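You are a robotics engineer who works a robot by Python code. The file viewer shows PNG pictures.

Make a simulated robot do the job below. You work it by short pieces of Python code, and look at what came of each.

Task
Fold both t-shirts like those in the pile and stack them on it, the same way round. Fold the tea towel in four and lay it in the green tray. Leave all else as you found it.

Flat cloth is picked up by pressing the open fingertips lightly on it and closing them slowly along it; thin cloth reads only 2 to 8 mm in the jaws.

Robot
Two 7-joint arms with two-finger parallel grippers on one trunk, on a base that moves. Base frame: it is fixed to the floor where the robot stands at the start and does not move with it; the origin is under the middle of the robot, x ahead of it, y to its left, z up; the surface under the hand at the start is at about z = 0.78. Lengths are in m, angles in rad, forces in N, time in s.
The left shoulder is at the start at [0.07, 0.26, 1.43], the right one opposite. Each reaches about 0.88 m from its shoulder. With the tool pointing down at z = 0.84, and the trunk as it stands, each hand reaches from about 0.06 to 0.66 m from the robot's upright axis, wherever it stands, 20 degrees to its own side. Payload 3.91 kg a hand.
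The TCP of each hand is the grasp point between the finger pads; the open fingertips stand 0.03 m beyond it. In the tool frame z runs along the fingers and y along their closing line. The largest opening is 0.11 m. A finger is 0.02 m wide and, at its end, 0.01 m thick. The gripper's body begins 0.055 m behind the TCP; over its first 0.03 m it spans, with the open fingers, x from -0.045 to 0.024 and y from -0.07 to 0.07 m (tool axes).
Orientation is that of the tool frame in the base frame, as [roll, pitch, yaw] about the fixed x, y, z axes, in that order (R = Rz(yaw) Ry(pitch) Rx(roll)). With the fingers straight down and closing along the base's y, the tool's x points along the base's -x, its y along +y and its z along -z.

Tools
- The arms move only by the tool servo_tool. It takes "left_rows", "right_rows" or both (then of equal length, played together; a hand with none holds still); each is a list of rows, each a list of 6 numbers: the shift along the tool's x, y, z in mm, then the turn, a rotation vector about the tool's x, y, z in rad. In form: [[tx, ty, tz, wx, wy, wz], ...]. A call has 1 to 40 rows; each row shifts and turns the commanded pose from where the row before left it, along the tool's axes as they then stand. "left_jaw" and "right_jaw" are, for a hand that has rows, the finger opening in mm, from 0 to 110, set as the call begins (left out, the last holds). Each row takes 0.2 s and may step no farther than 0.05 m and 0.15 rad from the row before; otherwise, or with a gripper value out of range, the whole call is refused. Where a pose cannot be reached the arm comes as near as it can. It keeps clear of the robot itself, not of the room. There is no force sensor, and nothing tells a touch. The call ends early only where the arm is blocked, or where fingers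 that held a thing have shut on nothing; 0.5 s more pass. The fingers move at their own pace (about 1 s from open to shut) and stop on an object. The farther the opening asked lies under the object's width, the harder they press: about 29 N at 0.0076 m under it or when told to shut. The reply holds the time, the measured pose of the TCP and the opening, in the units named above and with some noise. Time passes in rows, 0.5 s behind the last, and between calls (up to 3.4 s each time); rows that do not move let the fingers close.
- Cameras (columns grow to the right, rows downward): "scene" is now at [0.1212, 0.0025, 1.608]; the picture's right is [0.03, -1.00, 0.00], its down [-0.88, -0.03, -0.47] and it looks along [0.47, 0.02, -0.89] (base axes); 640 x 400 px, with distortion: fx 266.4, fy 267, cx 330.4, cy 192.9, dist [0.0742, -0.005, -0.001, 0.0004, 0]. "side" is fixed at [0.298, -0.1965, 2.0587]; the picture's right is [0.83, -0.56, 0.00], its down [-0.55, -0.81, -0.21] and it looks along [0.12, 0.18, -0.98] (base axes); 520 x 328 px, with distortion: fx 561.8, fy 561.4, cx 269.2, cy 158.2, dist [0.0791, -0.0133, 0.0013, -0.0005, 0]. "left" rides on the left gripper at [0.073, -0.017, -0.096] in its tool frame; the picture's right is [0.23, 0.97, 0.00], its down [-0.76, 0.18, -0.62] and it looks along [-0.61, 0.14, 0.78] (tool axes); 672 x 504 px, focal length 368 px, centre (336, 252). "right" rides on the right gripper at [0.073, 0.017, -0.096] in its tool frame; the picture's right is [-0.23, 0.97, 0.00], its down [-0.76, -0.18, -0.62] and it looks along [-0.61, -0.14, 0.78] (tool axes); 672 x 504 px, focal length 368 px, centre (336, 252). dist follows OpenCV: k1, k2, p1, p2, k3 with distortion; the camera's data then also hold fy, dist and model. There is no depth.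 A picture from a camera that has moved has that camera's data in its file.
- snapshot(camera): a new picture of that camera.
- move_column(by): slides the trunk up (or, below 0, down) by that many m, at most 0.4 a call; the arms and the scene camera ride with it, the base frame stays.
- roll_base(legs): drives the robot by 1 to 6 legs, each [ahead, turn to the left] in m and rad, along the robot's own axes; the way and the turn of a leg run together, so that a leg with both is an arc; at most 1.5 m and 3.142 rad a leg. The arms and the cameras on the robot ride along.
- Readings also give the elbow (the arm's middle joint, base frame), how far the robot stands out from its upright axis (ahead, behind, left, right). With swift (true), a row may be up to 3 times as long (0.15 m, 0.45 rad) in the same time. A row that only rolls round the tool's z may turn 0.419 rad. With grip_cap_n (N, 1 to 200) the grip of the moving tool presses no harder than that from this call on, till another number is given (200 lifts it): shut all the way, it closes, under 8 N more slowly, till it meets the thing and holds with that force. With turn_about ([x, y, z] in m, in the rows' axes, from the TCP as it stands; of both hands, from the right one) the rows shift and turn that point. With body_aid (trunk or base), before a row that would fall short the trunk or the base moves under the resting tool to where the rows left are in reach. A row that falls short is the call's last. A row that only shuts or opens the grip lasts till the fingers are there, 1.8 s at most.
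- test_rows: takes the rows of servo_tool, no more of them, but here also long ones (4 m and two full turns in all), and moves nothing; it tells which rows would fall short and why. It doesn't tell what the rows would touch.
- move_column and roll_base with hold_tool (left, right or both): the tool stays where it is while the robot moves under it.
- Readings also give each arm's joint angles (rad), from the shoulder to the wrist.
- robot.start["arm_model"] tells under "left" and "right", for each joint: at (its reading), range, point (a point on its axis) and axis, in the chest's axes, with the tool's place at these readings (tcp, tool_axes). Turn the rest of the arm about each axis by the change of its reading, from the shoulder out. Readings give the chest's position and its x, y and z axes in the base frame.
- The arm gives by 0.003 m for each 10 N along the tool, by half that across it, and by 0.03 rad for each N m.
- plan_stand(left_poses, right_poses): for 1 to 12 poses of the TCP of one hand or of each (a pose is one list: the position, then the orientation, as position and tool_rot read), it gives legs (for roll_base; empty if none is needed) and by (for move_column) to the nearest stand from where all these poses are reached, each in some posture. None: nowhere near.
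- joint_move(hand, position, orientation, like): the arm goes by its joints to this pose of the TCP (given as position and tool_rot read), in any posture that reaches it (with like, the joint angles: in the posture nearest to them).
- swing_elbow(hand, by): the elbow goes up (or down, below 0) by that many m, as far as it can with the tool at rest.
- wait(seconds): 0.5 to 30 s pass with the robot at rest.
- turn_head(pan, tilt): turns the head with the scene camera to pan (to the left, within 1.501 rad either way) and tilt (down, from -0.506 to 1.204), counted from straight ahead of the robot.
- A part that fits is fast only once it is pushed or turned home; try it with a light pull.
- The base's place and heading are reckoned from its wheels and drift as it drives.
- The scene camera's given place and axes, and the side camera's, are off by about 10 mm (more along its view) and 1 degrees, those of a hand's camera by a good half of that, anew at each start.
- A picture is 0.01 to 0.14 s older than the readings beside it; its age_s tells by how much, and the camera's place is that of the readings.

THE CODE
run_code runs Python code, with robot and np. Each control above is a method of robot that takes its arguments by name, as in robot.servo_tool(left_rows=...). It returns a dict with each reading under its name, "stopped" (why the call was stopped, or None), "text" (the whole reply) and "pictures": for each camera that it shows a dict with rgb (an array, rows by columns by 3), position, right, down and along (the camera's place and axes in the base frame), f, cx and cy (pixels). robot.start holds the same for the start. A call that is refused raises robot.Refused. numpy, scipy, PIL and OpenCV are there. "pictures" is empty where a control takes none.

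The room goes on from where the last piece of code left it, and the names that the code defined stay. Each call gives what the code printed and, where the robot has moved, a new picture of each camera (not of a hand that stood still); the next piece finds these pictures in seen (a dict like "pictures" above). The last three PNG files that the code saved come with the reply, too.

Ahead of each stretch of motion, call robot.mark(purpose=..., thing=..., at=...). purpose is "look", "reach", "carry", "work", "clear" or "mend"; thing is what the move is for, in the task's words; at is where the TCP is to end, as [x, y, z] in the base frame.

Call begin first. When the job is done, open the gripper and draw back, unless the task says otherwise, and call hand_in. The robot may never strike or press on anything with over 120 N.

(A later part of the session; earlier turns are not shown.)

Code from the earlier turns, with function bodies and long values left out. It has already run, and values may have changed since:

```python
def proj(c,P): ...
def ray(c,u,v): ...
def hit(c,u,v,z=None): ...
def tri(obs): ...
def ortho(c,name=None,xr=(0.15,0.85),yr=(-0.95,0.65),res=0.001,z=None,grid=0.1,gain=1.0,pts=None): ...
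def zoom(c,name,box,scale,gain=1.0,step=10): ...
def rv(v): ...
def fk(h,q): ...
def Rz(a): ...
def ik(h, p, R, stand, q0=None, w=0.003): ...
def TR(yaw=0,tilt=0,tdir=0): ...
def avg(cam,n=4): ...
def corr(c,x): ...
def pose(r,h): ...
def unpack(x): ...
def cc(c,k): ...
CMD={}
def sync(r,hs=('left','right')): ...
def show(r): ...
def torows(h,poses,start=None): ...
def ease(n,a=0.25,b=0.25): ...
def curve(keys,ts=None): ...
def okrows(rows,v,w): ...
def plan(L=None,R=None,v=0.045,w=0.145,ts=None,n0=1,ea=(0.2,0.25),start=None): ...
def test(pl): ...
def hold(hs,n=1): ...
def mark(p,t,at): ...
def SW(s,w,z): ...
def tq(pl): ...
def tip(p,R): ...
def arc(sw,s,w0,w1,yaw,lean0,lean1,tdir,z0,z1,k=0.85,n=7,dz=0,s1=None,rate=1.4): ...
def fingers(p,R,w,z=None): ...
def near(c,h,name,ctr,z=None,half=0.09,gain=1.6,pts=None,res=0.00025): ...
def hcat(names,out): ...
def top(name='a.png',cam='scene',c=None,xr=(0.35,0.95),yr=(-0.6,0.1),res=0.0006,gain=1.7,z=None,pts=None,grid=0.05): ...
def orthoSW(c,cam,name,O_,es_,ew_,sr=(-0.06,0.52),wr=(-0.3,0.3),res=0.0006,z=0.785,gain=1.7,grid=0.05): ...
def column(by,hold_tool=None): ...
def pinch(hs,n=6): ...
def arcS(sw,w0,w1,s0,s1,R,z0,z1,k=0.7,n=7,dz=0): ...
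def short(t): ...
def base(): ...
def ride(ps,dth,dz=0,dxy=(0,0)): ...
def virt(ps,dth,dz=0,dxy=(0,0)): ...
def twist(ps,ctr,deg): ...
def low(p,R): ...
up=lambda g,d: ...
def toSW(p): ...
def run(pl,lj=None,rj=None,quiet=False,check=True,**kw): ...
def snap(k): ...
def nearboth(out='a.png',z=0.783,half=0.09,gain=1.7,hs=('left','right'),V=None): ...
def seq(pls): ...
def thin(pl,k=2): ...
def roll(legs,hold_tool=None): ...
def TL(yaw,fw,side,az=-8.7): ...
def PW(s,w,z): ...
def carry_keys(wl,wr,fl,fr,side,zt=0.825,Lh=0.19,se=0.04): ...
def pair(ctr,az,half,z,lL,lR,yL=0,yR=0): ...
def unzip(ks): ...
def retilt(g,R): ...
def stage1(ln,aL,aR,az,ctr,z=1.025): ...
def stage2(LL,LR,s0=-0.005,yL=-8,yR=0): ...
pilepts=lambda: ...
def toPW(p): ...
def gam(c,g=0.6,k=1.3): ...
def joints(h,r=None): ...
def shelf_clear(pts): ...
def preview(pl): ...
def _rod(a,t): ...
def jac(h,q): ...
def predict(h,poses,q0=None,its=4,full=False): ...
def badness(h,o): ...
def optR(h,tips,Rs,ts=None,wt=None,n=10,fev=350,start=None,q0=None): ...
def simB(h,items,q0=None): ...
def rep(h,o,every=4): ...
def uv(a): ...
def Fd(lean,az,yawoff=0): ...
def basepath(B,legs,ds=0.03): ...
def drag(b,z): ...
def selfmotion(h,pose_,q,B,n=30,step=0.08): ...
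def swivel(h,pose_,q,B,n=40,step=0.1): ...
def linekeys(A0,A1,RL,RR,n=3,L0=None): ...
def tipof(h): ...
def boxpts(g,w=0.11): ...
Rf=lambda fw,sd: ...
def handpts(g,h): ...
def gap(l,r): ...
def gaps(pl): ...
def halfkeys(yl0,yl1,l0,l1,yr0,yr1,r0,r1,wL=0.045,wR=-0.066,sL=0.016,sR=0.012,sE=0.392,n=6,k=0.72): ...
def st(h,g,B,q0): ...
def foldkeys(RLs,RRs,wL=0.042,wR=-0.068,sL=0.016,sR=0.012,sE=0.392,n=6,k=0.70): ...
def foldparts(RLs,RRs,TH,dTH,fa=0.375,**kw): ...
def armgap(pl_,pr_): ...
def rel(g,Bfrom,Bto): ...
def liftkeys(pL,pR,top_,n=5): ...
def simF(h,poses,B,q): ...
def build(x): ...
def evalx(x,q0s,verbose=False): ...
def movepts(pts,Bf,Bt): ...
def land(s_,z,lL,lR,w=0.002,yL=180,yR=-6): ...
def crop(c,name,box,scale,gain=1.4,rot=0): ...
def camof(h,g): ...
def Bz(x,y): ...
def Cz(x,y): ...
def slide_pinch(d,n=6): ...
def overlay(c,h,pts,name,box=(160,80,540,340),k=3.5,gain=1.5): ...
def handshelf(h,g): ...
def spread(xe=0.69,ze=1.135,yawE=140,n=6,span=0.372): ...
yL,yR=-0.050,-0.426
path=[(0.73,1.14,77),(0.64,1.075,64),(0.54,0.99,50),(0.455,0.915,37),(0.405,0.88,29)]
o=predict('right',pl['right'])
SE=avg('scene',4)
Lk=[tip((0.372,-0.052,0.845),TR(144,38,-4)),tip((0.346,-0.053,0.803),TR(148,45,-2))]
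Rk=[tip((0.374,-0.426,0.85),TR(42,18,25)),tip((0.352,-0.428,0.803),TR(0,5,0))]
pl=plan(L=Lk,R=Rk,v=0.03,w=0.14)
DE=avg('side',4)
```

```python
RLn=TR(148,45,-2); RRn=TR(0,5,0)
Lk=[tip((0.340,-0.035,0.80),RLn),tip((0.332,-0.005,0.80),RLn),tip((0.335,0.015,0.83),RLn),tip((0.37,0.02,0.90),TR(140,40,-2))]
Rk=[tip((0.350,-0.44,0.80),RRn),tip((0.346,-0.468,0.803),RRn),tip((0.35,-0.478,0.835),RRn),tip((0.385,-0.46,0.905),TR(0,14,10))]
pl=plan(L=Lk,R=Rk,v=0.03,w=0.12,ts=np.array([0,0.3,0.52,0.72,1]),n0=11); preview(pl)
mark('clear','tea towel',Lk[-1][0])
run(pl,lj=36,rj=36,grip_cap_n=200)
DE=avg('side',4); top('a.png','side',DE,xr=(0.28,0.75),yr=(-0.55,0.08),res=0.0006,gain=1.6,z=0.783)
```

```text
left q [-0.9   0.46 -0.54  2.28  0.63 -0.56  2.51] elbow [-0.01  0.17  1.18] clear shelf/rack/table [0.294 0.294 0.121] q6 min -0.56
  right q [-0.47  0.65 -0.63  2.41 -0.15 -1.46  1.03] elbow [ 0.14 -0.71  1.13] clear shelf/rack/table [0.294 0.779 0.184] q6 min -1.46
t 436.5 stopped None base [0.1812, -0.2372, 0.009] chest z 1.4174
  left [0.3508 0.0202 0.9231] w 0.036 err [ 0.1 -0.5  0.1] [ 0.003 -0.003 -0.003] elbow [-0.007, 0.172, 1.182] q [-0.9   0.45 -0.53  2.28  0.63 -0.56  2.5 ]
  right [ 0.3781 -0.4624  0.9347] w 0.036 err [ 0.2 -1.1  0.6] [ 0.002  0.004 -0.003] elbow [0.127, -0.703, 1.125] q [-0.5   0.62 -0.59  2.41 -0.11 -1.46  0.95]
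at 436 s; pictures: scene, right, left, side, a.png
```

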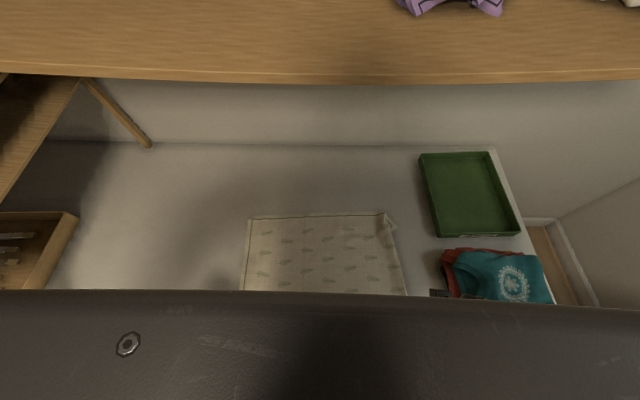

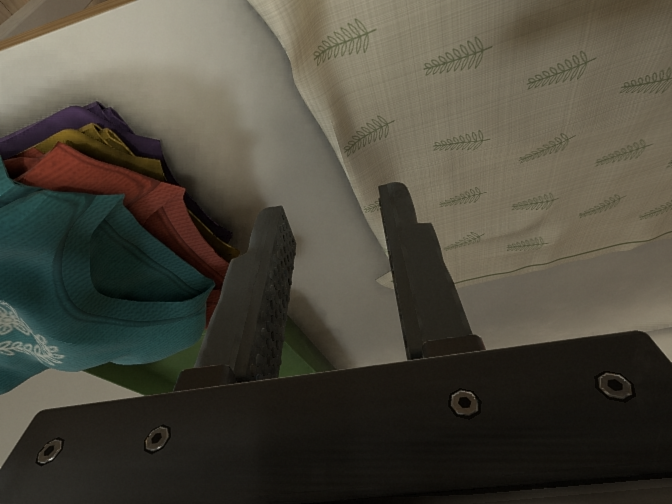

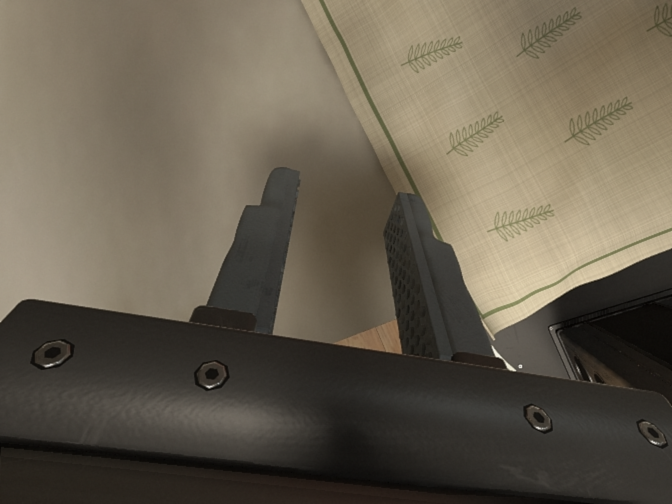

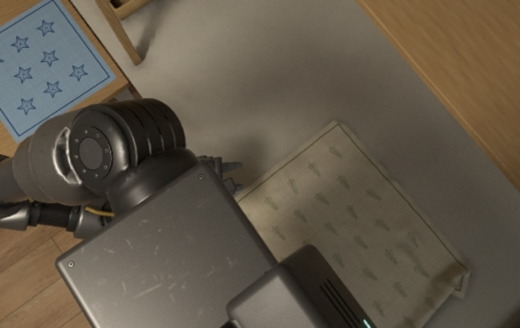

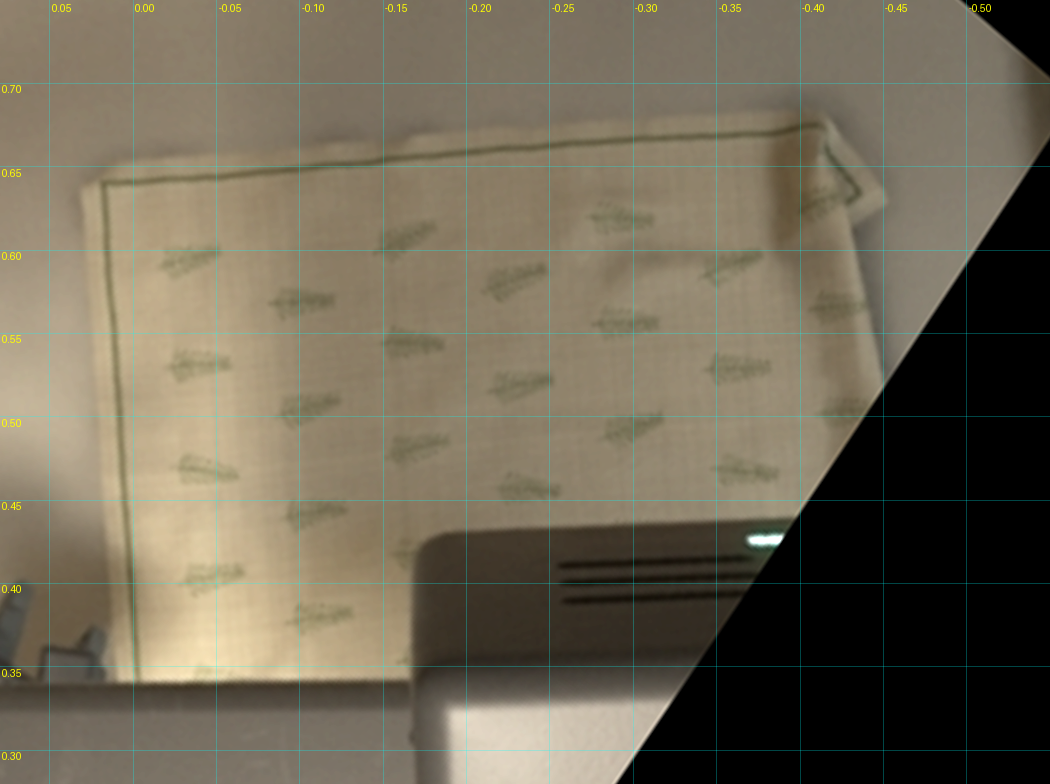

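```python
gL=tip((0.632,0.018,0.835),TR(94,8,4)); gR=tip((0.618,-0.452,0.835),TR(42,10,42))
kL=tip((0.52,0.02,0.89),TR(114,26,0)); kR=tip((0.52,-0.457,0.89),TR(22,18,25))
pl=plan(L=[kL,gL],R=[kR,gR],v=0.04,w=0.14); print(len(pl['left']))
for h in pl: rep(h,predict(h,pl[h]),3)
print(short(tq(pl))[:300])
```

```text
10
   l 0 [-0.87  0.45 -0.53  2.29  0.62 -0.62  2.48] elb [0.   0.17 1.17] wr [0.24 0.03 1.07] clr [0.29 0.29 0.24] e 0.0
   l 3 [-0.48  0.48 -0.52  2.26  0.46 -1.15  2.34] elb [0.11 0.18 1.1 ] wr [0.37 0.02 1.08] clr [0.27 0.23 0.24] e 0.001
   l 6 [-0.08 -0.11  0.34  1.94 -1.15 -1.53  2.59] elb [ 0.25 -0.01  1.04] wr [0.52 0.02 1.08] clr [0.19 0.28 0.2 ] e 0.0
   l 9 [ 0.12  0.    0.2   1.59 -1.12 -1.57  2.56] elb [0.33 0.03 1.05] wr [0.6  0.02 1.05] clr [0.2  0.28 0.21] e 0.001
   r 0 [-0.48  0.61 -0.62  2.4  -0.02 -1.46  0.85] elb [ 0.13 -0.7   1.12] wr [ 0.34 -0.47  1.12] clr [0.29 0.82 0.27] e 0.001
   r 3 [-0.31  0.26 -0.54  2.25  1.04 -1.56 -0.72] elb [ 0.17 -0.58  1.06] wr [ 0.43 -0.48  1.11] clr [0.23 0.79 0.22] e 0.0
   r 6 [-0.08  0.03 -0.29  1.93  1.05 -1.65 -1.31] elb [ 0.25 -0.5   1.04] wr [ 0.53 -0.48  1.08] clr [0.19 0.78 0.2 ] e 0.0
   r 9 [ 0.05 -0.08 -0.15  1.67  0.94 -1.59 -1.52] elb [ 0.3  -0.46  1.04] wr [ 0.59 -0.48  1.05] clr [0.21 0.78 0.2 ] e 0.001
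every row is in reach
at 436 s; pictures: scene, side
```

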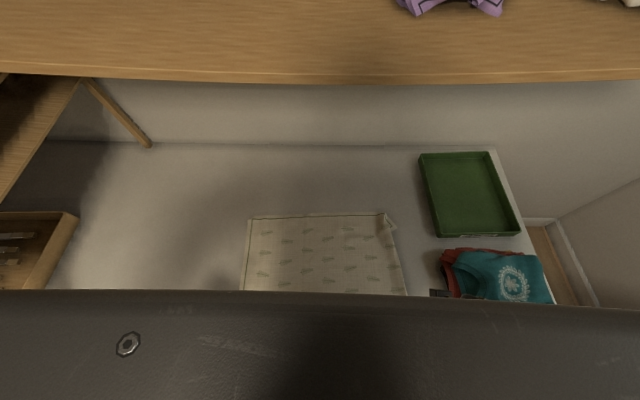

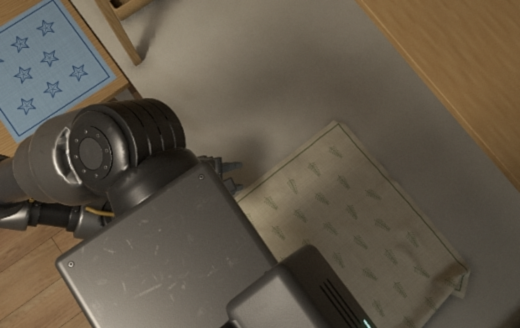

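```python
gL=tip((0.632,0.018,0.822),TR(94,22,2)); gR=tip((0.622,-0.45,0.822),TR(42,22,20))
kL=tip((0.51,0.02,0.865),TR(114,33,0)); kR=tip((0.50,-0.457,0.865),TR(20,27,12))
pl=plan(L=[kL,gL],R=[kR,gR],v=0.04,w=0.14); print(len(pl['left']))
for h in pl: rep(h,predict(h,pl[h]),2)
print(short(tq(pl))[:300])
```

```text
10
   l 0 [-0.88  0.45 -0.53  2.28  0.62 -0.6   2.48] elb [-0.    0.17  1.18] wr [0.24 0.03 1.07] clr [0.29 0.29 0.23] e 0.0
   l 2 [-0.69  0.45 -0.52  2.24  0.57 -0.82  2.34] elb [0.05 0.17 1.13] wr [0.3  0.02 1.06] clr [0.29 0.28 0.23] e 0.001
   l 4 [-0.45  0.46 -0.53  2.14  0.45 -1.01  2.26] elb [0.12 0.17 1.09] wr [0.38 0.02 1.05] clr [0.29 0.23 0.21] e 0.0
   l 6 [-0.22  0.45 -0.43  1.97 -0.1  -1.16  2.51] elb [0.2  0.18 1.07] wr [0.47 0.02 1.04] clr [0.25 0.19 0.2 ] e 0.0
   l 8 [-0.04  0.35 -0.32  1.76 -0.43 -1.2   2.5 ] elb [0.26 0.14 1.06] wr [0.54 0.02 1.03] clr [0.23 0.21 0.19] e 0.0
   l 9 [-0.02  0.34 -0.32  1.73 -0.46 -1.21  2.49] elb [0.27 0.14 1.06] wr [0.55 0.02 1.03] clr [0.23 0.21 0.19] e 0.0
   r 0 [-0.48  0.61 -0.57  2.4  -0.19 -1.45  0.99] elb [ 0.13 -0.7   1.12] wr [ 0.34 -0.47  1.12] clr [0.29 0.82 0.27] e 0.001
   r 2 [ 0.21  0.73 -1.09  2.3  -1.38 -1.37  2.45] elb [ 0.33 -0.73  1.13] wr [ 0.36 -0.47  1.09] clr [0.21 0.82 0.26] e 0.006
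   r 4 [ 0.62  0.65 -1.55  2.27 -1.38 -1.4   2.63] elb [ 0.44 -0.7   1.16] wr [ 0.39 -0.45  1.1 ] clr [0.18 0.81 0.26] e 0.047
   r 6 [ 1.09  0.64 -2.31  1.97 -0.16 -0.98  1.77] elb [ 0.53 -0.7   1.25] wr [ 0.48 -0.48  1.04] clr [0.06 0.84 0.21] e 0.0
   r 8 [ 1.15  0.57 -2.3   1.79 -0.28 -0.77  1.73] elb [ 0.55 -0.68  1.26] wr [ 0.54 -0.48  1.03] clr [0.03 0.84 0.19] e 0.0
   r 9 [ 1.16  0.56 -2.3   1.76 -0.29 -0.74  1.72] elb [ 0.55 -0.67  1.26] wr [ 0.54 -0.48  1.03] clr [0.03 0.84 0.19] e 0.0
right: row 3, 4, 5 (row 3: the arm can't take that pose from this posture; short by 0.007 m and 0.035 rad; another posture of the arm reaches the last pose; )
at 436 s; pictures: scene, side
```

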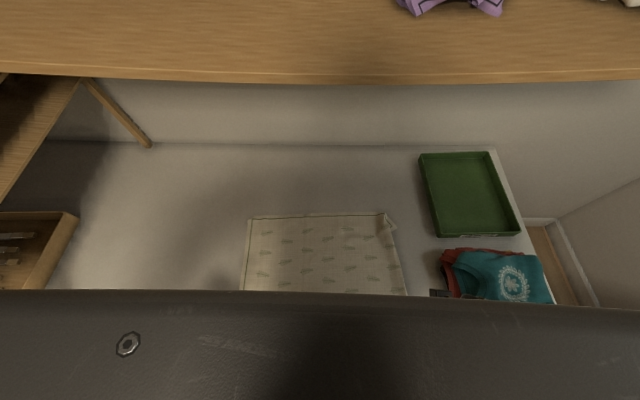

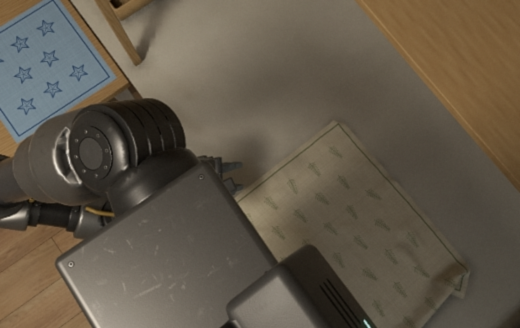

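```python
gR=tip((0.618,-0.452,0.822),TR(42,24,42)); kR=tip((0.50,-0.457,0.862),TR(20,31,38))
pl=plan(L=[kL,gL],R=[kR,gR],v=0.04,w=0.14); print(len(pl['left']))
o=predict('right',pl['right']); rep('right',o,2)
t=tq(pl); print(short(t)[:300])
if t.startswith('every') and max(abs(x[0][4]) for x in o)<1.1:
    mark('reach','tea towel',gR[0])
    run(pl,lj=40,rj=34)
    VL=avg('left',4); VR=avg('right',4)
    near(VL,'left','t1.png',(0.64,0.01),z=0.783,half=0.06,gain=1.5,res=0.00016)
    near(VR,'right','t2.png',(0.64,-0.43),z=0.783,half=0.06,gain=1.8,res=0.00016)
    hcat(['t1.png','t2.png'],'a.png')
```

```text
10
   r 0 [-0.49  0.62 -0.59  2.4  -0.1  -1.43  0.93] elb [ 0.13 -0.71  1.13] wr [ 0.34 -0.47  1.11] clr [0.29 0.82 0.27] e 0.0
   r 2 [ 0.3   0.96 -1.6   2.29  0.18 -1.16  1.28] elb [ 0.33 -0.79  1.19] wr [ 0.36 -0.5   1.09] clr [0.27 0.84 0.25] e 0.0
   r 4 [ 0.39  0.98 -1.58  2.12  0.09 -0.84  1.24] elb [ 0.35 -0.79  1.2 ] wr [ 0.41 -0.52  1.05] clr [0.25 0.84 0.22] e 0.001
   r 6 [ 0.58  0.9  -1.57  1.94 -0.25 -0.72  1.32] elb [ 0.4  -0.77  1.2 ] wr [ 0.48 -0.52  1.04] clr [0.2  0.84 0.2 ] e 0.0
   r 8 [ 0.7   0.79 -1.57  1.75 -0.44 -0.62  1.29] elb [ 0.44 -0.74  1.2 ] wr [ 0.54 -0.51  1.02] clr [0.16 0.84 0.19] e 0.0
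   r 9 [ 0.72  0.78 -1.57  1.73 -0.46 -0.6   1.28] elb [ 0.45 -0.74  1.2 ] wr [ 0.55 -0.51  1.02] clr [0.15 0.84 0.19] e 0.0
every row is in reach
t 439.8 stopped None base [0.1812, -0.2372, 0.01] chest z 1.4167
  left [0.621  0.0176 0.8498] w 0.0399 err [ 0.2 -0.  -0. ] [-0.005 -0.002  0.003] elbow [0.27, 0.136, 1.055] q [-0.02  0.33 -0.3   1.74 -0.45 -1.21  2.47]
  right [ 0.6085 -0.4615  0.8502] w 0.033 err [-0.4 -1.3  0.8] [0.001 0.001 0.002] elbow [0.42, -0.739, 1.176] q [ 0.57  0.78 -1.34  1.72 -0.56 -0.63  1.18]
at 440 s; pictures: scene, right, left, side, a.png
```

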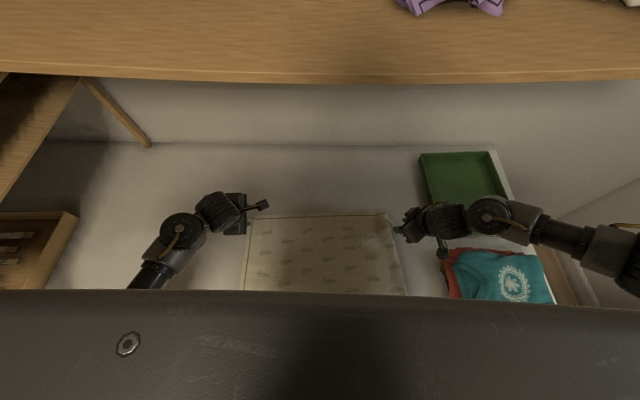

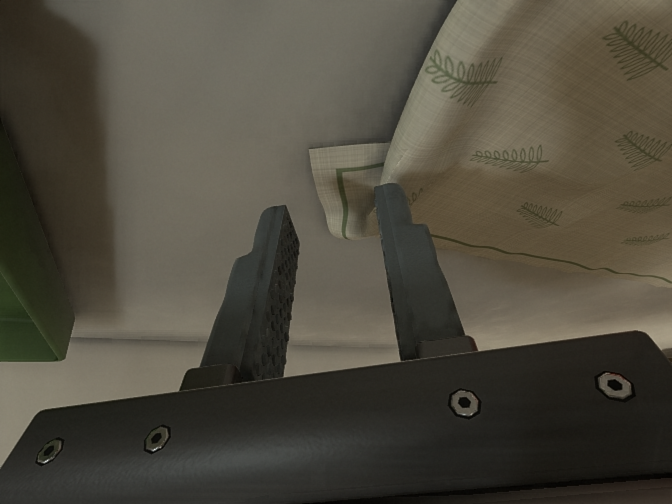

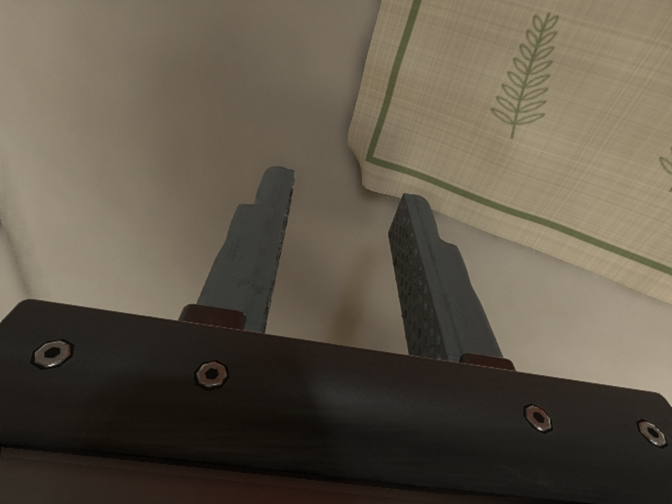

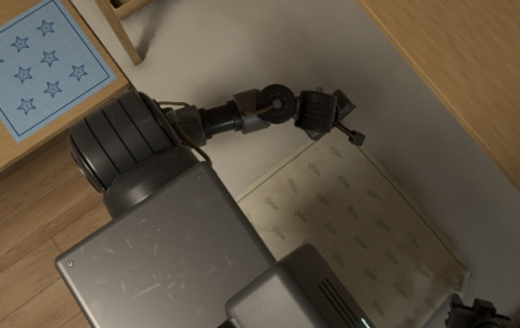

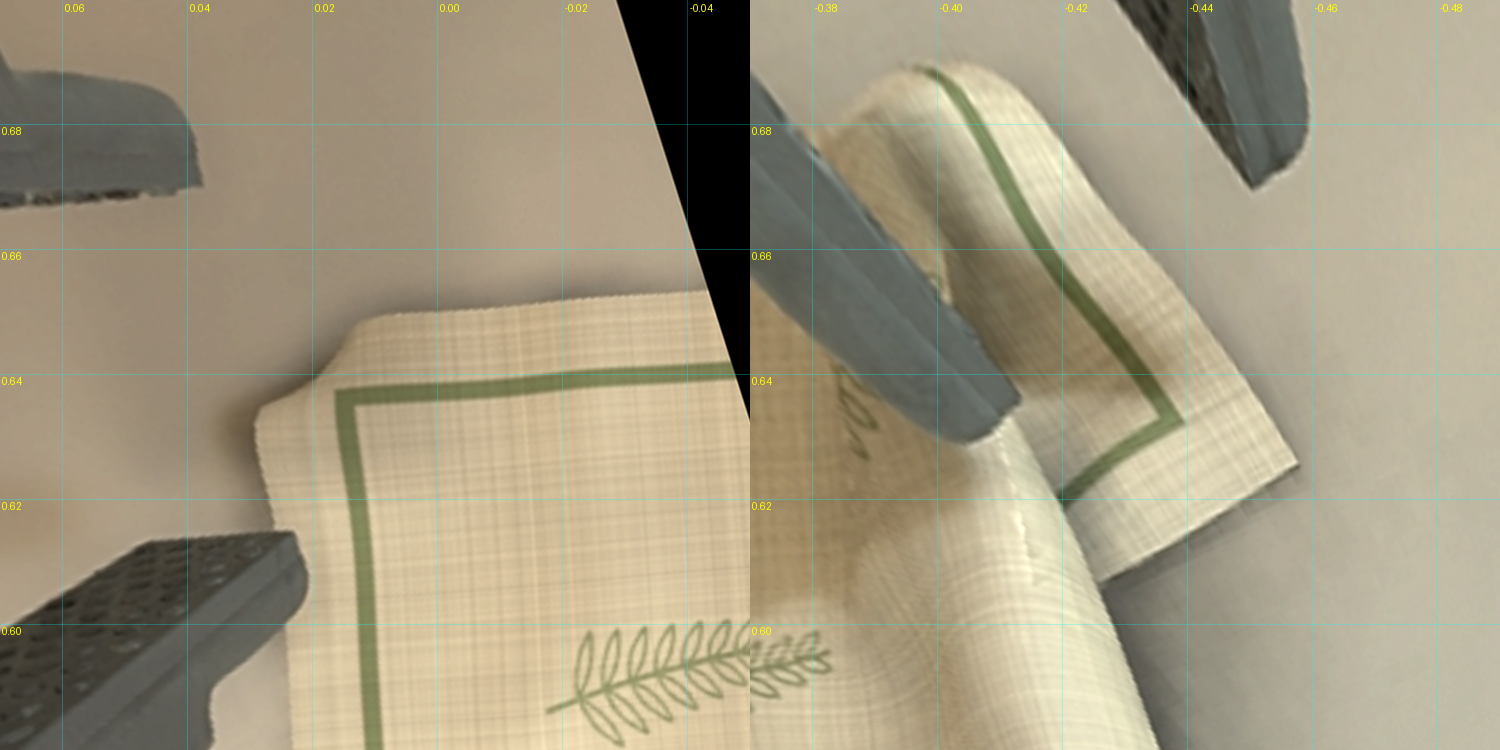

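```python
def u3(a): return np.r_[uv(a)[:2],0]
dL=u3(184); dR=u3(124); lR=u3(36)
RLg=TR(94,1.5,184); RRg=TR(35,2,124)
EL=np.array([0.6505,0.0,0.781]); C1=np.array([0.6255,-0.458,0.781])
gL=tip(EL+0.0165*dL+[0,0,0.0],RLg); gR=tip(C1+0.0165*dR+0.012*lR+[0,0,0.0],RRg)
kL=tip(EL+0.0165*dL+[0,0,0.016],TR(94,5,2)); kR=tip(C1-0.003*dR+0.011*lR+[0,0,0.014],TR(36,5,50))
kL2=tip(EL+0.0165*dL+[0,0,0.005],RLg); kR2=tip(C1+0.012*dR+0.012*lR+[0,0,0.005],RRg)
pl=plan(L=[kL,kL2,gL],R=[kR,kR2,gR],v=0.025,w=0.1,ts=np.array([0,0.55,0.82,1]),n0=8); print(len(pl['left']))
for h in pl: rep(h,predict(h,pl[h]),2)
mark('reach','tea towel',gL[0])
run(pl,rj=40)
crop(snap('left'),'t1.png',(220,80,480,300),2.8,1.5); crop(snap('right'),'t2.png',(220,80,480,300),2.8,1.8); hcat(['t1.png','t2.png'],'a.png')
```

```text
9
   l 0 [-0.02  0.3  -0.28  1.72 -0.49 -1.23  2.47] elb [0.27 0.13 1.05] wr [0.55 0.01 1.03] clr [0.23 0.22 0.19] e 0.001
   l 2 [ 0.05  0.16 -0.13  1.6  -0.68 -1.36  2.45] elb [0.3  0.08 1.04] wr [0.59 0.   1.02] clr [0.23 0.26 0.19] e 0.0
   l 4 [ 0.13  0.06 -0.    1.45 -0.77 -1.49  2.4 ] elb [0.33 0.05 1.05] wr [ 0.62 -0.    1.01] clr [0.24 0.3  0.18] e 0.0
   l 6 [ 0.19  0.03  0.04  1.33 -0.78 -1.54  2.36] elb [0.35 0.04 1.05] wr [ 0.64 -0.    1.  ] clr [0.24 0.31 0.17] e 0.001
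   l 8 [ 0.19  0.04  0.03  1.32 -0.77 -1.52  2.37] elb [0.35 0.04 1.05] wr [ 0.64 -0.    1.  ] clr [0.24 0.31 0.17] e 0.001
   r 0 [ 0.59  0.76 -1.33  1.7  -0.6  -0.63  1.22] elb [ 0.43 -0.73  1.17] wr [ 0.56 -0.51  1.02] clr [0.17 0.84 0.19] e 0.0
   r 2 [ 0.67  0.64 -1.32  1.55 -0.87 -0.63  1.39] elb [ 0.46 -0.7   1.17] wr [ 0.6  -0.49  1.02] clr [0.15 0.84 0.18] e 0.0
   r 4 [ 0.73  0.52 -1.32  1.37 -1.08 -0.61  1.52] elb [ 0.49 -0.66  1.17] wr [ 0.63 -0.47  1.01] clr [0.13 0.83 0.18] e 0.0
   r 6 [ 0.75  0.44 -1.33  1.28 -1.15 -0.6   1.57] elb [ 0.5  -0.63  1.16] wr [ 0.63 -0.45  1.  ] clr [0.13 0.81 0.17] e 0.0
   r 8 [ 0.74  0.44 -1.33  1.27 -1.14 -0.6   1.56] elb [ 0.5  -0.63  1.16] wr [ 0.63 -0.44  1.  ] clr [0.13 0.81 0.17] e 0.001
t 442.1 stopped None base [0.1812, -0.2372, 0.01] chest z 1.4167
  left [ 0.6346 -0.0012  0.8108] w 0.0401 err [-0.2 -0.1 -0.2] [ 0.004  0.001 -0.   ] elbow [0.35, 0.038, 1.051] q [ 0.18  0.04  0.02  1.33 -0.72 -1.53  2.33]
  right [ 0.6262 -0.439   0.8113] w 0.0399 err [-0.4 -0.9  0.3] [ 0.    -0.003 -0.   ] elbow [0.5, -0.63, 1.158] q [ 0.74  0.44 -1.32  1.28 -1.14 -0.61  1.56]
at 442 s; pictures: scene, right, left, side, a.png
```

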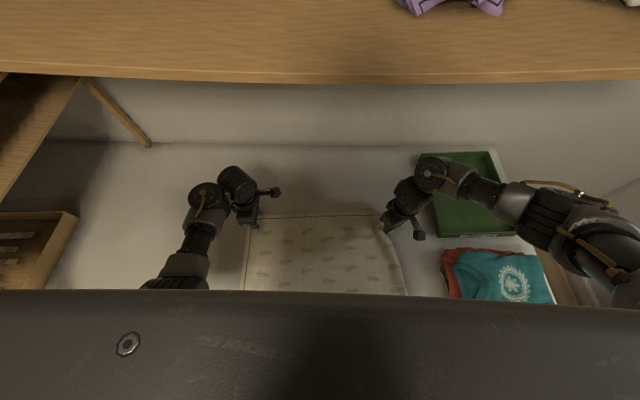

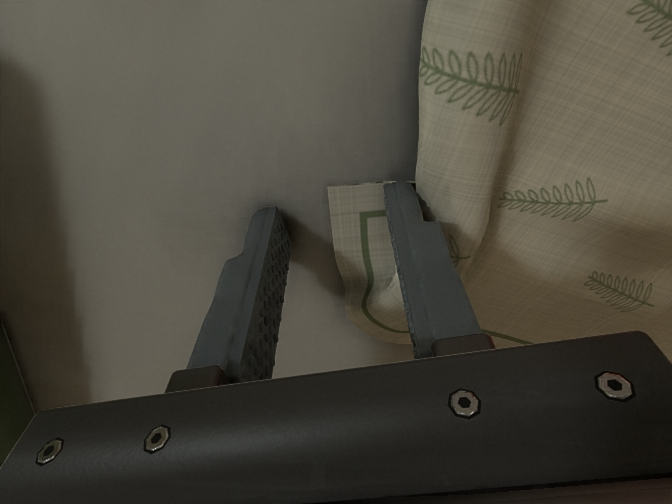

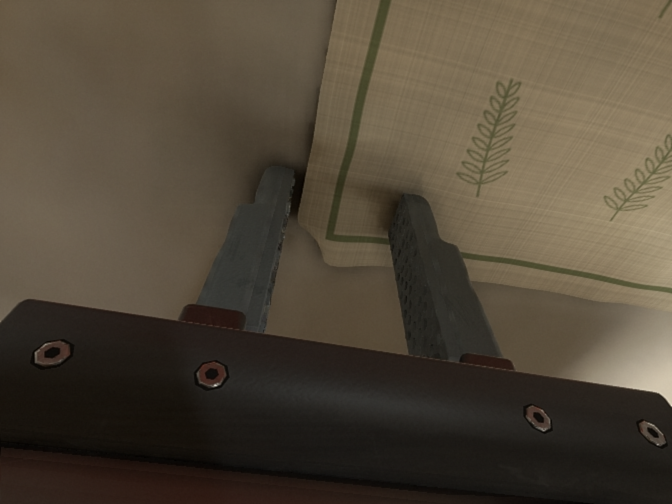

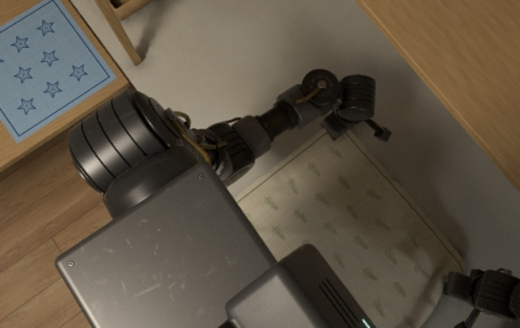

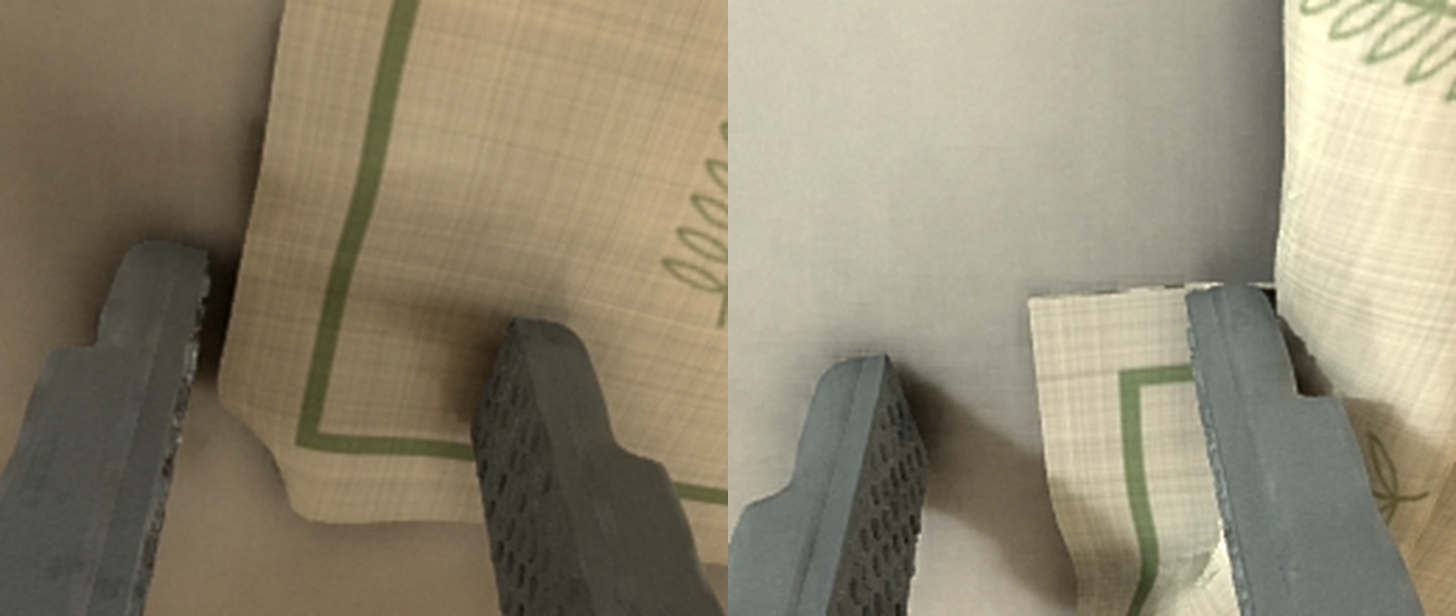

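```python
mark('reach','tea towel',CMD['left'][0]+0.008*dL)
CMD['left']=(CMD['left'][0]+[0,0,-0.001],CMD['left'][1])
pl={'left':[CMD['left']]}; CMD['left']=(CMD['left'][0]+[0,0,0.001],CMD['left'][1])
p0=CMD['left'][0]; R_=CMD['left'][1]
pl={'left':[(p0+[0,0,-0.001]+0.008*dL*min(1,i/5),R_) for i in range(7)]}
r=run(pl,lj=0,grip_cap_n=7.5,quiet=True); print('slow',r['left_grip_width'])
run(hold(['left'],2),lj=0,grip_cap_n=25)
t0=tipof('right')
g=tip(t0+0.045*u3(-38)+[0,0,-0.0005],TR(48,1,-42))
mark('work','tea towel',g[0])
pl=plan(R=[tip(t0+0.004*u3(-45)+[0,0,-0.0005],TR(36,1,-54)),g],v=0.012,w=0.1,ts=np.array([0,0.2,1])); preview(pl)
run(pl)
VR=avg('right',3); near(VR,'right','a.png',(0.65,-0.45),z=0.783,half=0.06,gain=1.8,res=0.00016,pts=fingers(*g,0.04))
```

```text
slow 0.0041
t 446.6 stopped None base [0.1812, -0.2372, 0.01] chest z 1.4167
  left [ 0.6268 -0.0025  0.8118] w 0.0026 err [-0.  -0.8  1.8] [-0.002 -0.006 -0.003] elbow [0.341, 0.036, 1.048] q [ 0.16  0.03  0.04  1.36 -0.73 -1.53  2.32]
  right [ 0.6258 -0.4393  0.8115] w 0.0399 err [-0.8 -1.2  0.5] [ 0.    -0.003 -0.002] elbow [0.499, -0.63, 1.158] q [ 0.74  0.44 -1.32  1.28 -1.14 -0.61  1.56]
  right q [ 0.81  0.43 -1.4   1.17 -1.09 -0.55  1.27] elbow [ 0.52 -0.63  1.17] clear shelf/rack/table [0.115 0.803 0.166] q6 min -0.66
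t 448.5 stopped None base [0.1812, -0.2372, 0.01] chest z 1.4167
  left [ 0.6266 -0.0025  0.8118] w 0.0026 err [-0.2 -0.8  1.8] [-0.003 -0.006 -0.003] elbow [0.341, 0.035, 1.048] q [ 0.16  0.03  0.04  1.36 -0.73 -1.53  2.32]
  right [ 0.6603 -0.4657  0.812 ] w 0.0401 err [-0.8 -1.1  1.5] [-0. -0. -0.] elbow [0.516, -0.629, 1.174] q [ 0.8   0.44 -1.39  1.18 -1.09 -0.56  1.27]
at 448 s; pictures: scene, right, left, side, a.png
```

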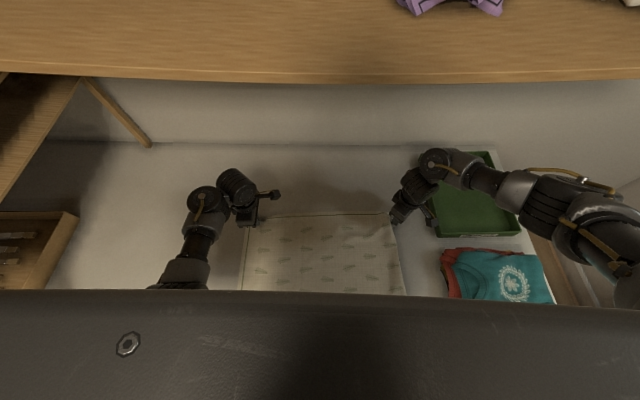

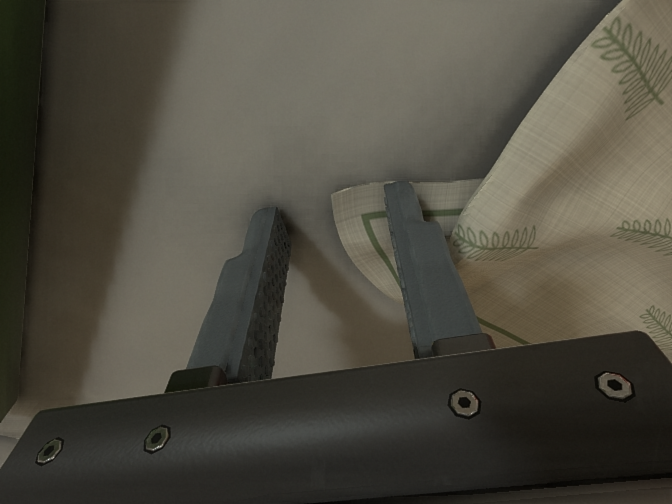

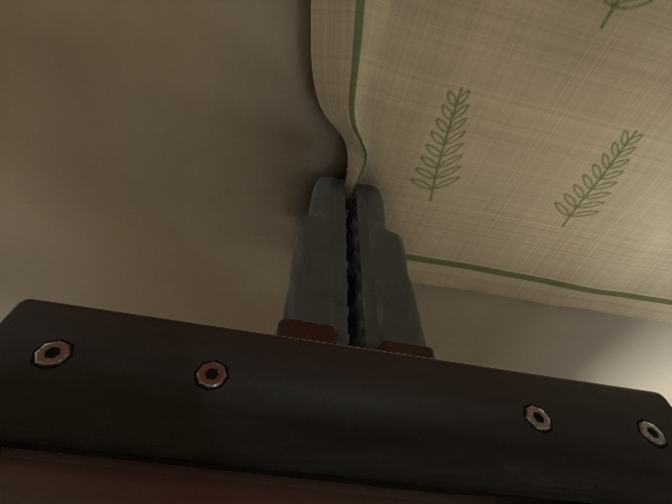

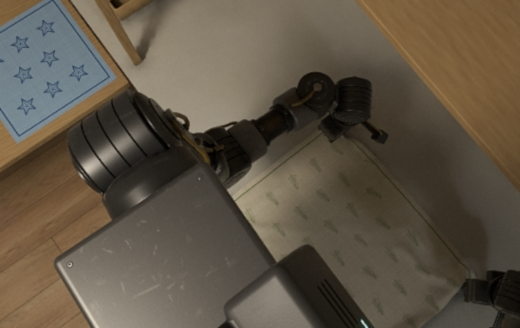

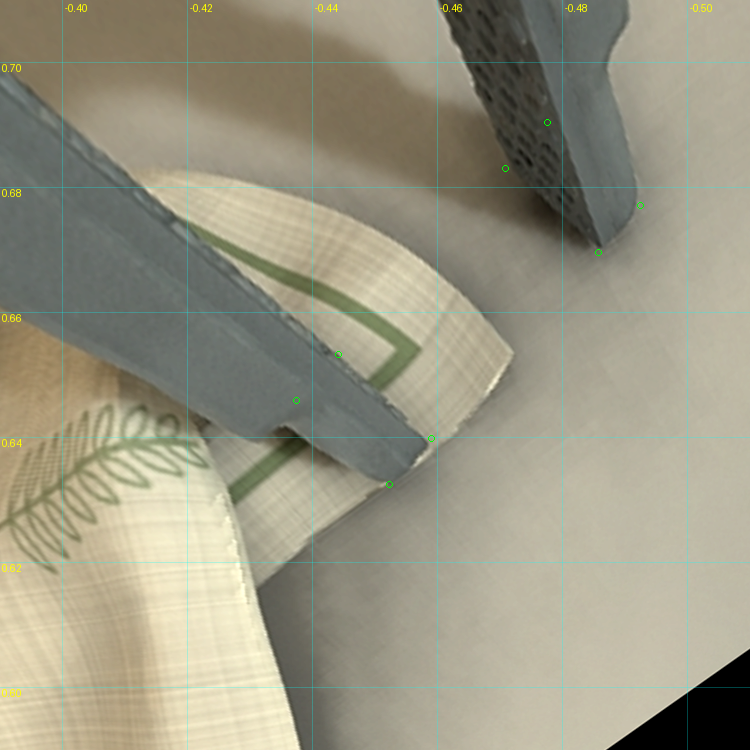

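```python
C1=np.array([0.6535,-0.472,0.781]); dR=u3(134); lR=u3(44)
t0=tipof('right'); RRg=TR(46,1.5,134)
t1=C1+0.0165*dR+0.012*lR; print(t0,t1)
g=tip(t1,RRg)
mark('reach','tea towel',g[0])
pl=plan(R=[tip(t0+[0,0,0.008]+0.15*(t1-t0),RRg),tip(t1+[0,0,0.008]-0.15*(t1-t0),RRg),g],v=0.012,n0=5)
run(pl,quiet=True)
crop(snap('right'),'t1.png',(220,80,480,300),2.8,1.8)
p0=CMD['right'][0]
r=run({'right':[(p0+[0,0,-0.001]+0.008*dR*min(1,i/5),RRg) for i in range(7)]},rj=0,grip_cap_n=7.5,quiet=True); print('slow',r['right_grip_width'])
run(hold(['right'],2),rj=0,grip_cap_n=25)
crop(snap('right'),'t2.png',(220,80,480,300),2.8,1.8); hcat(['t1.png','t2.png'],'a.png')
```

```text
[ 0.6614 -0.465   0.7805] [ 0.6507 -0.4518  0.781 ]
slow 0.0027
t 454.5 stopped None base [0.1812, -0.2372, 0.01] chest z 1.4177
  left [ 0.6265 -0.0023  0.8118] w 0.0026 err [-0.3 -0.6  1.8] [-0.003 -0.006 -0.004] elbow [0.341, 0.036, 1.049] q [ 0.16  0.03  0.03  1.36 -0.73 -1.53  2.32]
  right [ 0.6454 -0.4477  0.8114] w 0.0026 err [-0.3 -1.1  1.4] [-0.006  0.001  0.002] elbow [0.515, -0.623, 1.171] q [ 0.79  0.42 -1.39  1.19 -1.12 -0.55  1.35]
at 455 s; pictures: scene, right, side, a.png
```

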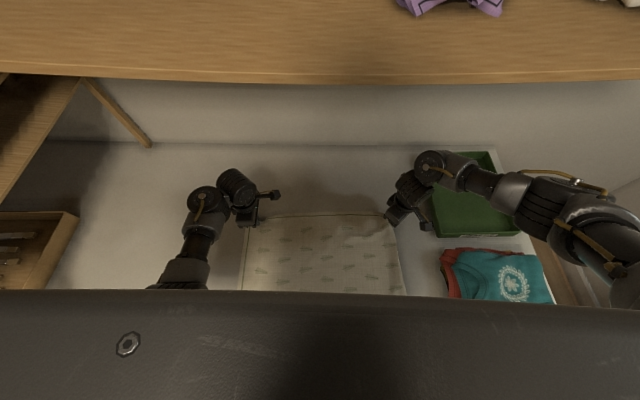

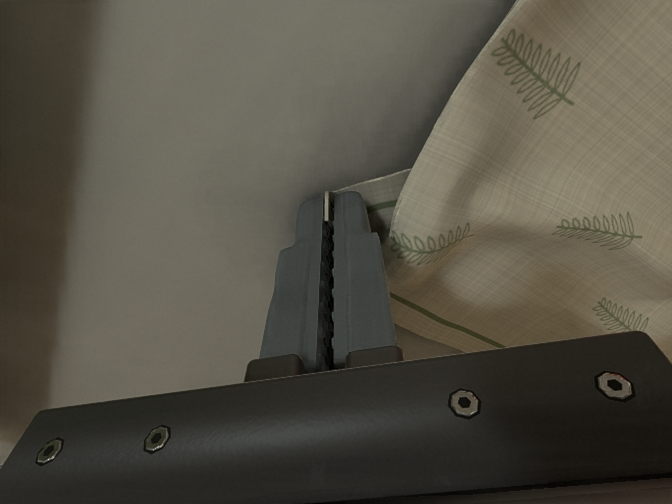

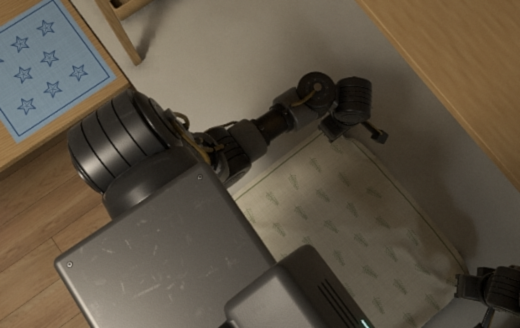

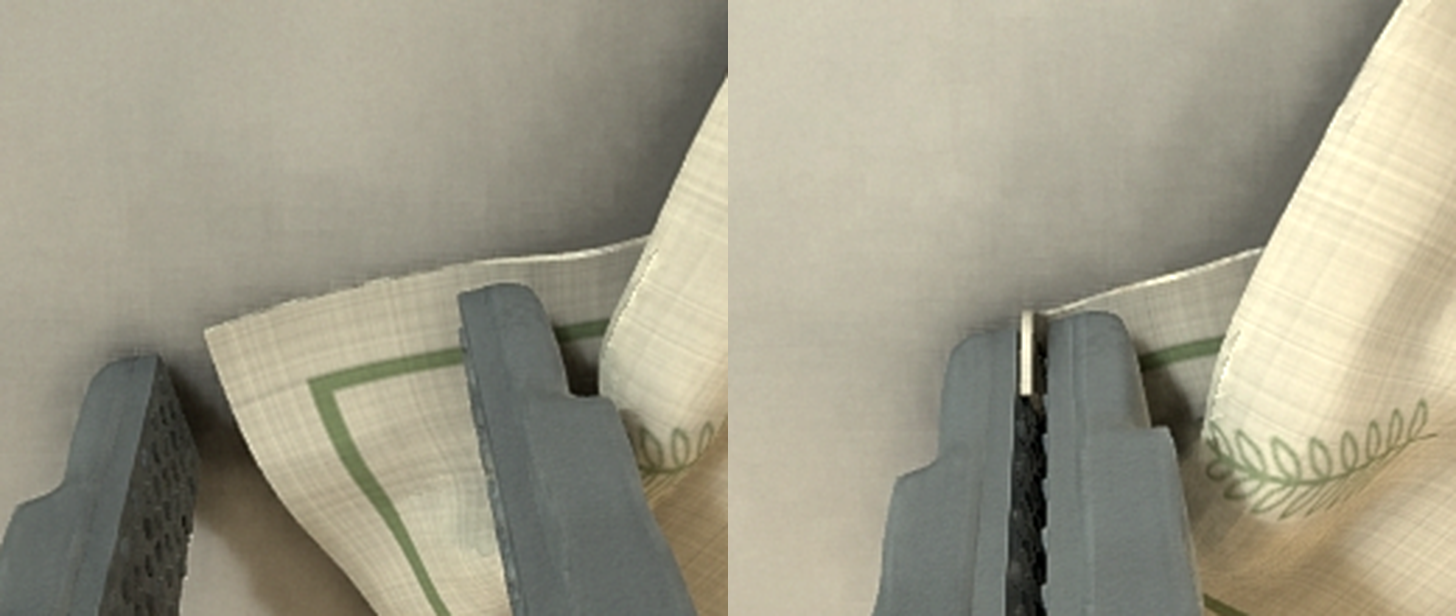

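```python
yL,yR=0.004,-0.461
def pairkey(x,z,ln,yawR=90,azR=8,azL=0,yl=None,yr=None,dx=0):
    return tip((x-dx,yL if yl is None else yl,z),TR(92,ln,azL)),tip((x+dx,yR if yr is None else yr,z),TR(yawR,ln,azR))
K=[pairkey(0.634,0.83,17,yawR=60,azR=20,yl=-0.001,yr=-0.453,dx=0.008),pairkey(0.63,0.92,36,yawR=78,azR=12,yl=0.002,yr=-0.459,dx=0.004),pairkey(0.635,1.02,54,azR=8),pairkey(0.66,1.10,68,azR=6)]
Lk,Rk=[k[0] for k in K],[k[1] for k in K]
pl=plan(L=Lk,R=Rk,v=0.035,w=0.13); print(len(pl['left']))
for h in pl: rep(h,predict(h,pl[h]),2)
print(short(tq(pl))[:300])
```

```text
15
   l 0 [ 0.15  0.04  0.02  1.37 -0.72 -1.52  2.33] elb [0.34 0.04 1.05] wr [ 0.63 -0.    1.  ] clr [0.25 0.31 0.17] e 0.0
   l 2 [ 0.07  0.08 -0.04  1.54 -0.71 -1.44  2.37] elb [0.31 0.05 1.04] wr [ 0.6  -0.    1.02] clr [0.24 0.29 0.18] e 0.001
   l 4 [-0.03  0.22 -0.19  1.78 -0.6  -1.33  2.44] elb [0.27 0.1  1.05] wr [ 0.55 -0.    1.05] clr [0.21 0.25 0.21] e 0.0
   l 6 [-0.05  0.47 -0.49  2.01 -0.25 -1.26  2.5 ] elb [0.26 0.18 1.07] wr [0.51 0.   1.08] clr [0.19 0.17 0.23] e 0.0
   l 8 [ 0.18  0.69 -1.14  2.18  0.88 -1.21  1.99] elb [0.32 0.24 1.12] wr [0.48 0.   1.12] clr [0.17 0.1  0.25] e 0.0
   l 10 [ 0.13  0.57 -1.12  2.33  1.39 -1.03  1.37] elb [0.31 0.21 1.09] wr [0.46 0.   1.15] clr [0.16 0.14 0.25] e 0.0
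   l 12 [ 0.13  0.54 -1.09  2.41  1.43 -0.91  1.25] elb [0.31 0.2  1.08] wr [0.45 0.   1.18] clr [0.15 0.15 0.24] e 0.0
   l 14 [ 0.15  0.54 -1.08  2.42  1.42 -0.87  1.24] elb [0.31 0.19 1.09] wr [0.46 0.   1.18] clr [0.14 0.15 0.25] e 0.0
   r 0 [ 0.79  0.44 -1.39  1.22 -1.1  -0.55  1.34] elb [ 0.51 -0.63  1.17] wr [ 0.65 -0.45  1.  ] clr [0.12 0.82 0.17] e 0.0
   r 2 [ 0.77  0.54 -1.42  1.45 -0.99 -0.66  1.27] elb [ 0.5  -0.66  1.18] wr [ 0.62 -0.46  1.02] clr [0.13 0.83 0.18] e 0.001
   r 4 [ 0.75  0.69 -1.47  1.72 -0.76 -0.81  1.08] elb [ 0.47 -0.71  1.19] wr [ 0.57 -0.48  1.05] clr [0.13 0.84 0.21] e 0.0
   r 6 [ 0.76  0.8  -1.56  1.96 -0.49 -1.    0.79] elb [ 0.45 -0.74  1.21] wr [ 0.53 -0.48  1.08] clr [0.14 0.84 0.24] e 0.0
   r 8 [ 0.74  0.88 -1.73  2.14  0.24 -1.14  0.08] elb [ 0.43 -0.77  1.22] wr [ 0.49 -0.49  1.11] clr [0.16 0.84 0.28] e 0.0
   r 10 [ 0.54  0.77 -1.73  2.3   1.37 -1.07 -1.2 ] elb [ 0.4  -0.74  1.16] wr [ 0.46 -0.49  1.15] clr [0.18 0.84 0.28] e 0.001
   r 12 [ 0.28  0.69 -1.35  2.41  1.42 -0.91 -1.61] elb [ 0.35 -0.71  1.12] wr [ 0.45 -0.48  1.17] clr [0.16 0.83 0.28] e 0.001
   r 14 [ 0.27  0.66 -1.3   2.43  1.42 -0.87 -1.67] elb [ 0.35 -0.71  1.12] wr [ 0.46 -0.48  1.18] clr [0.16 0.83 0.28] e 0.0
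every row is in reach
at 455 s; pictures: scene, side
```

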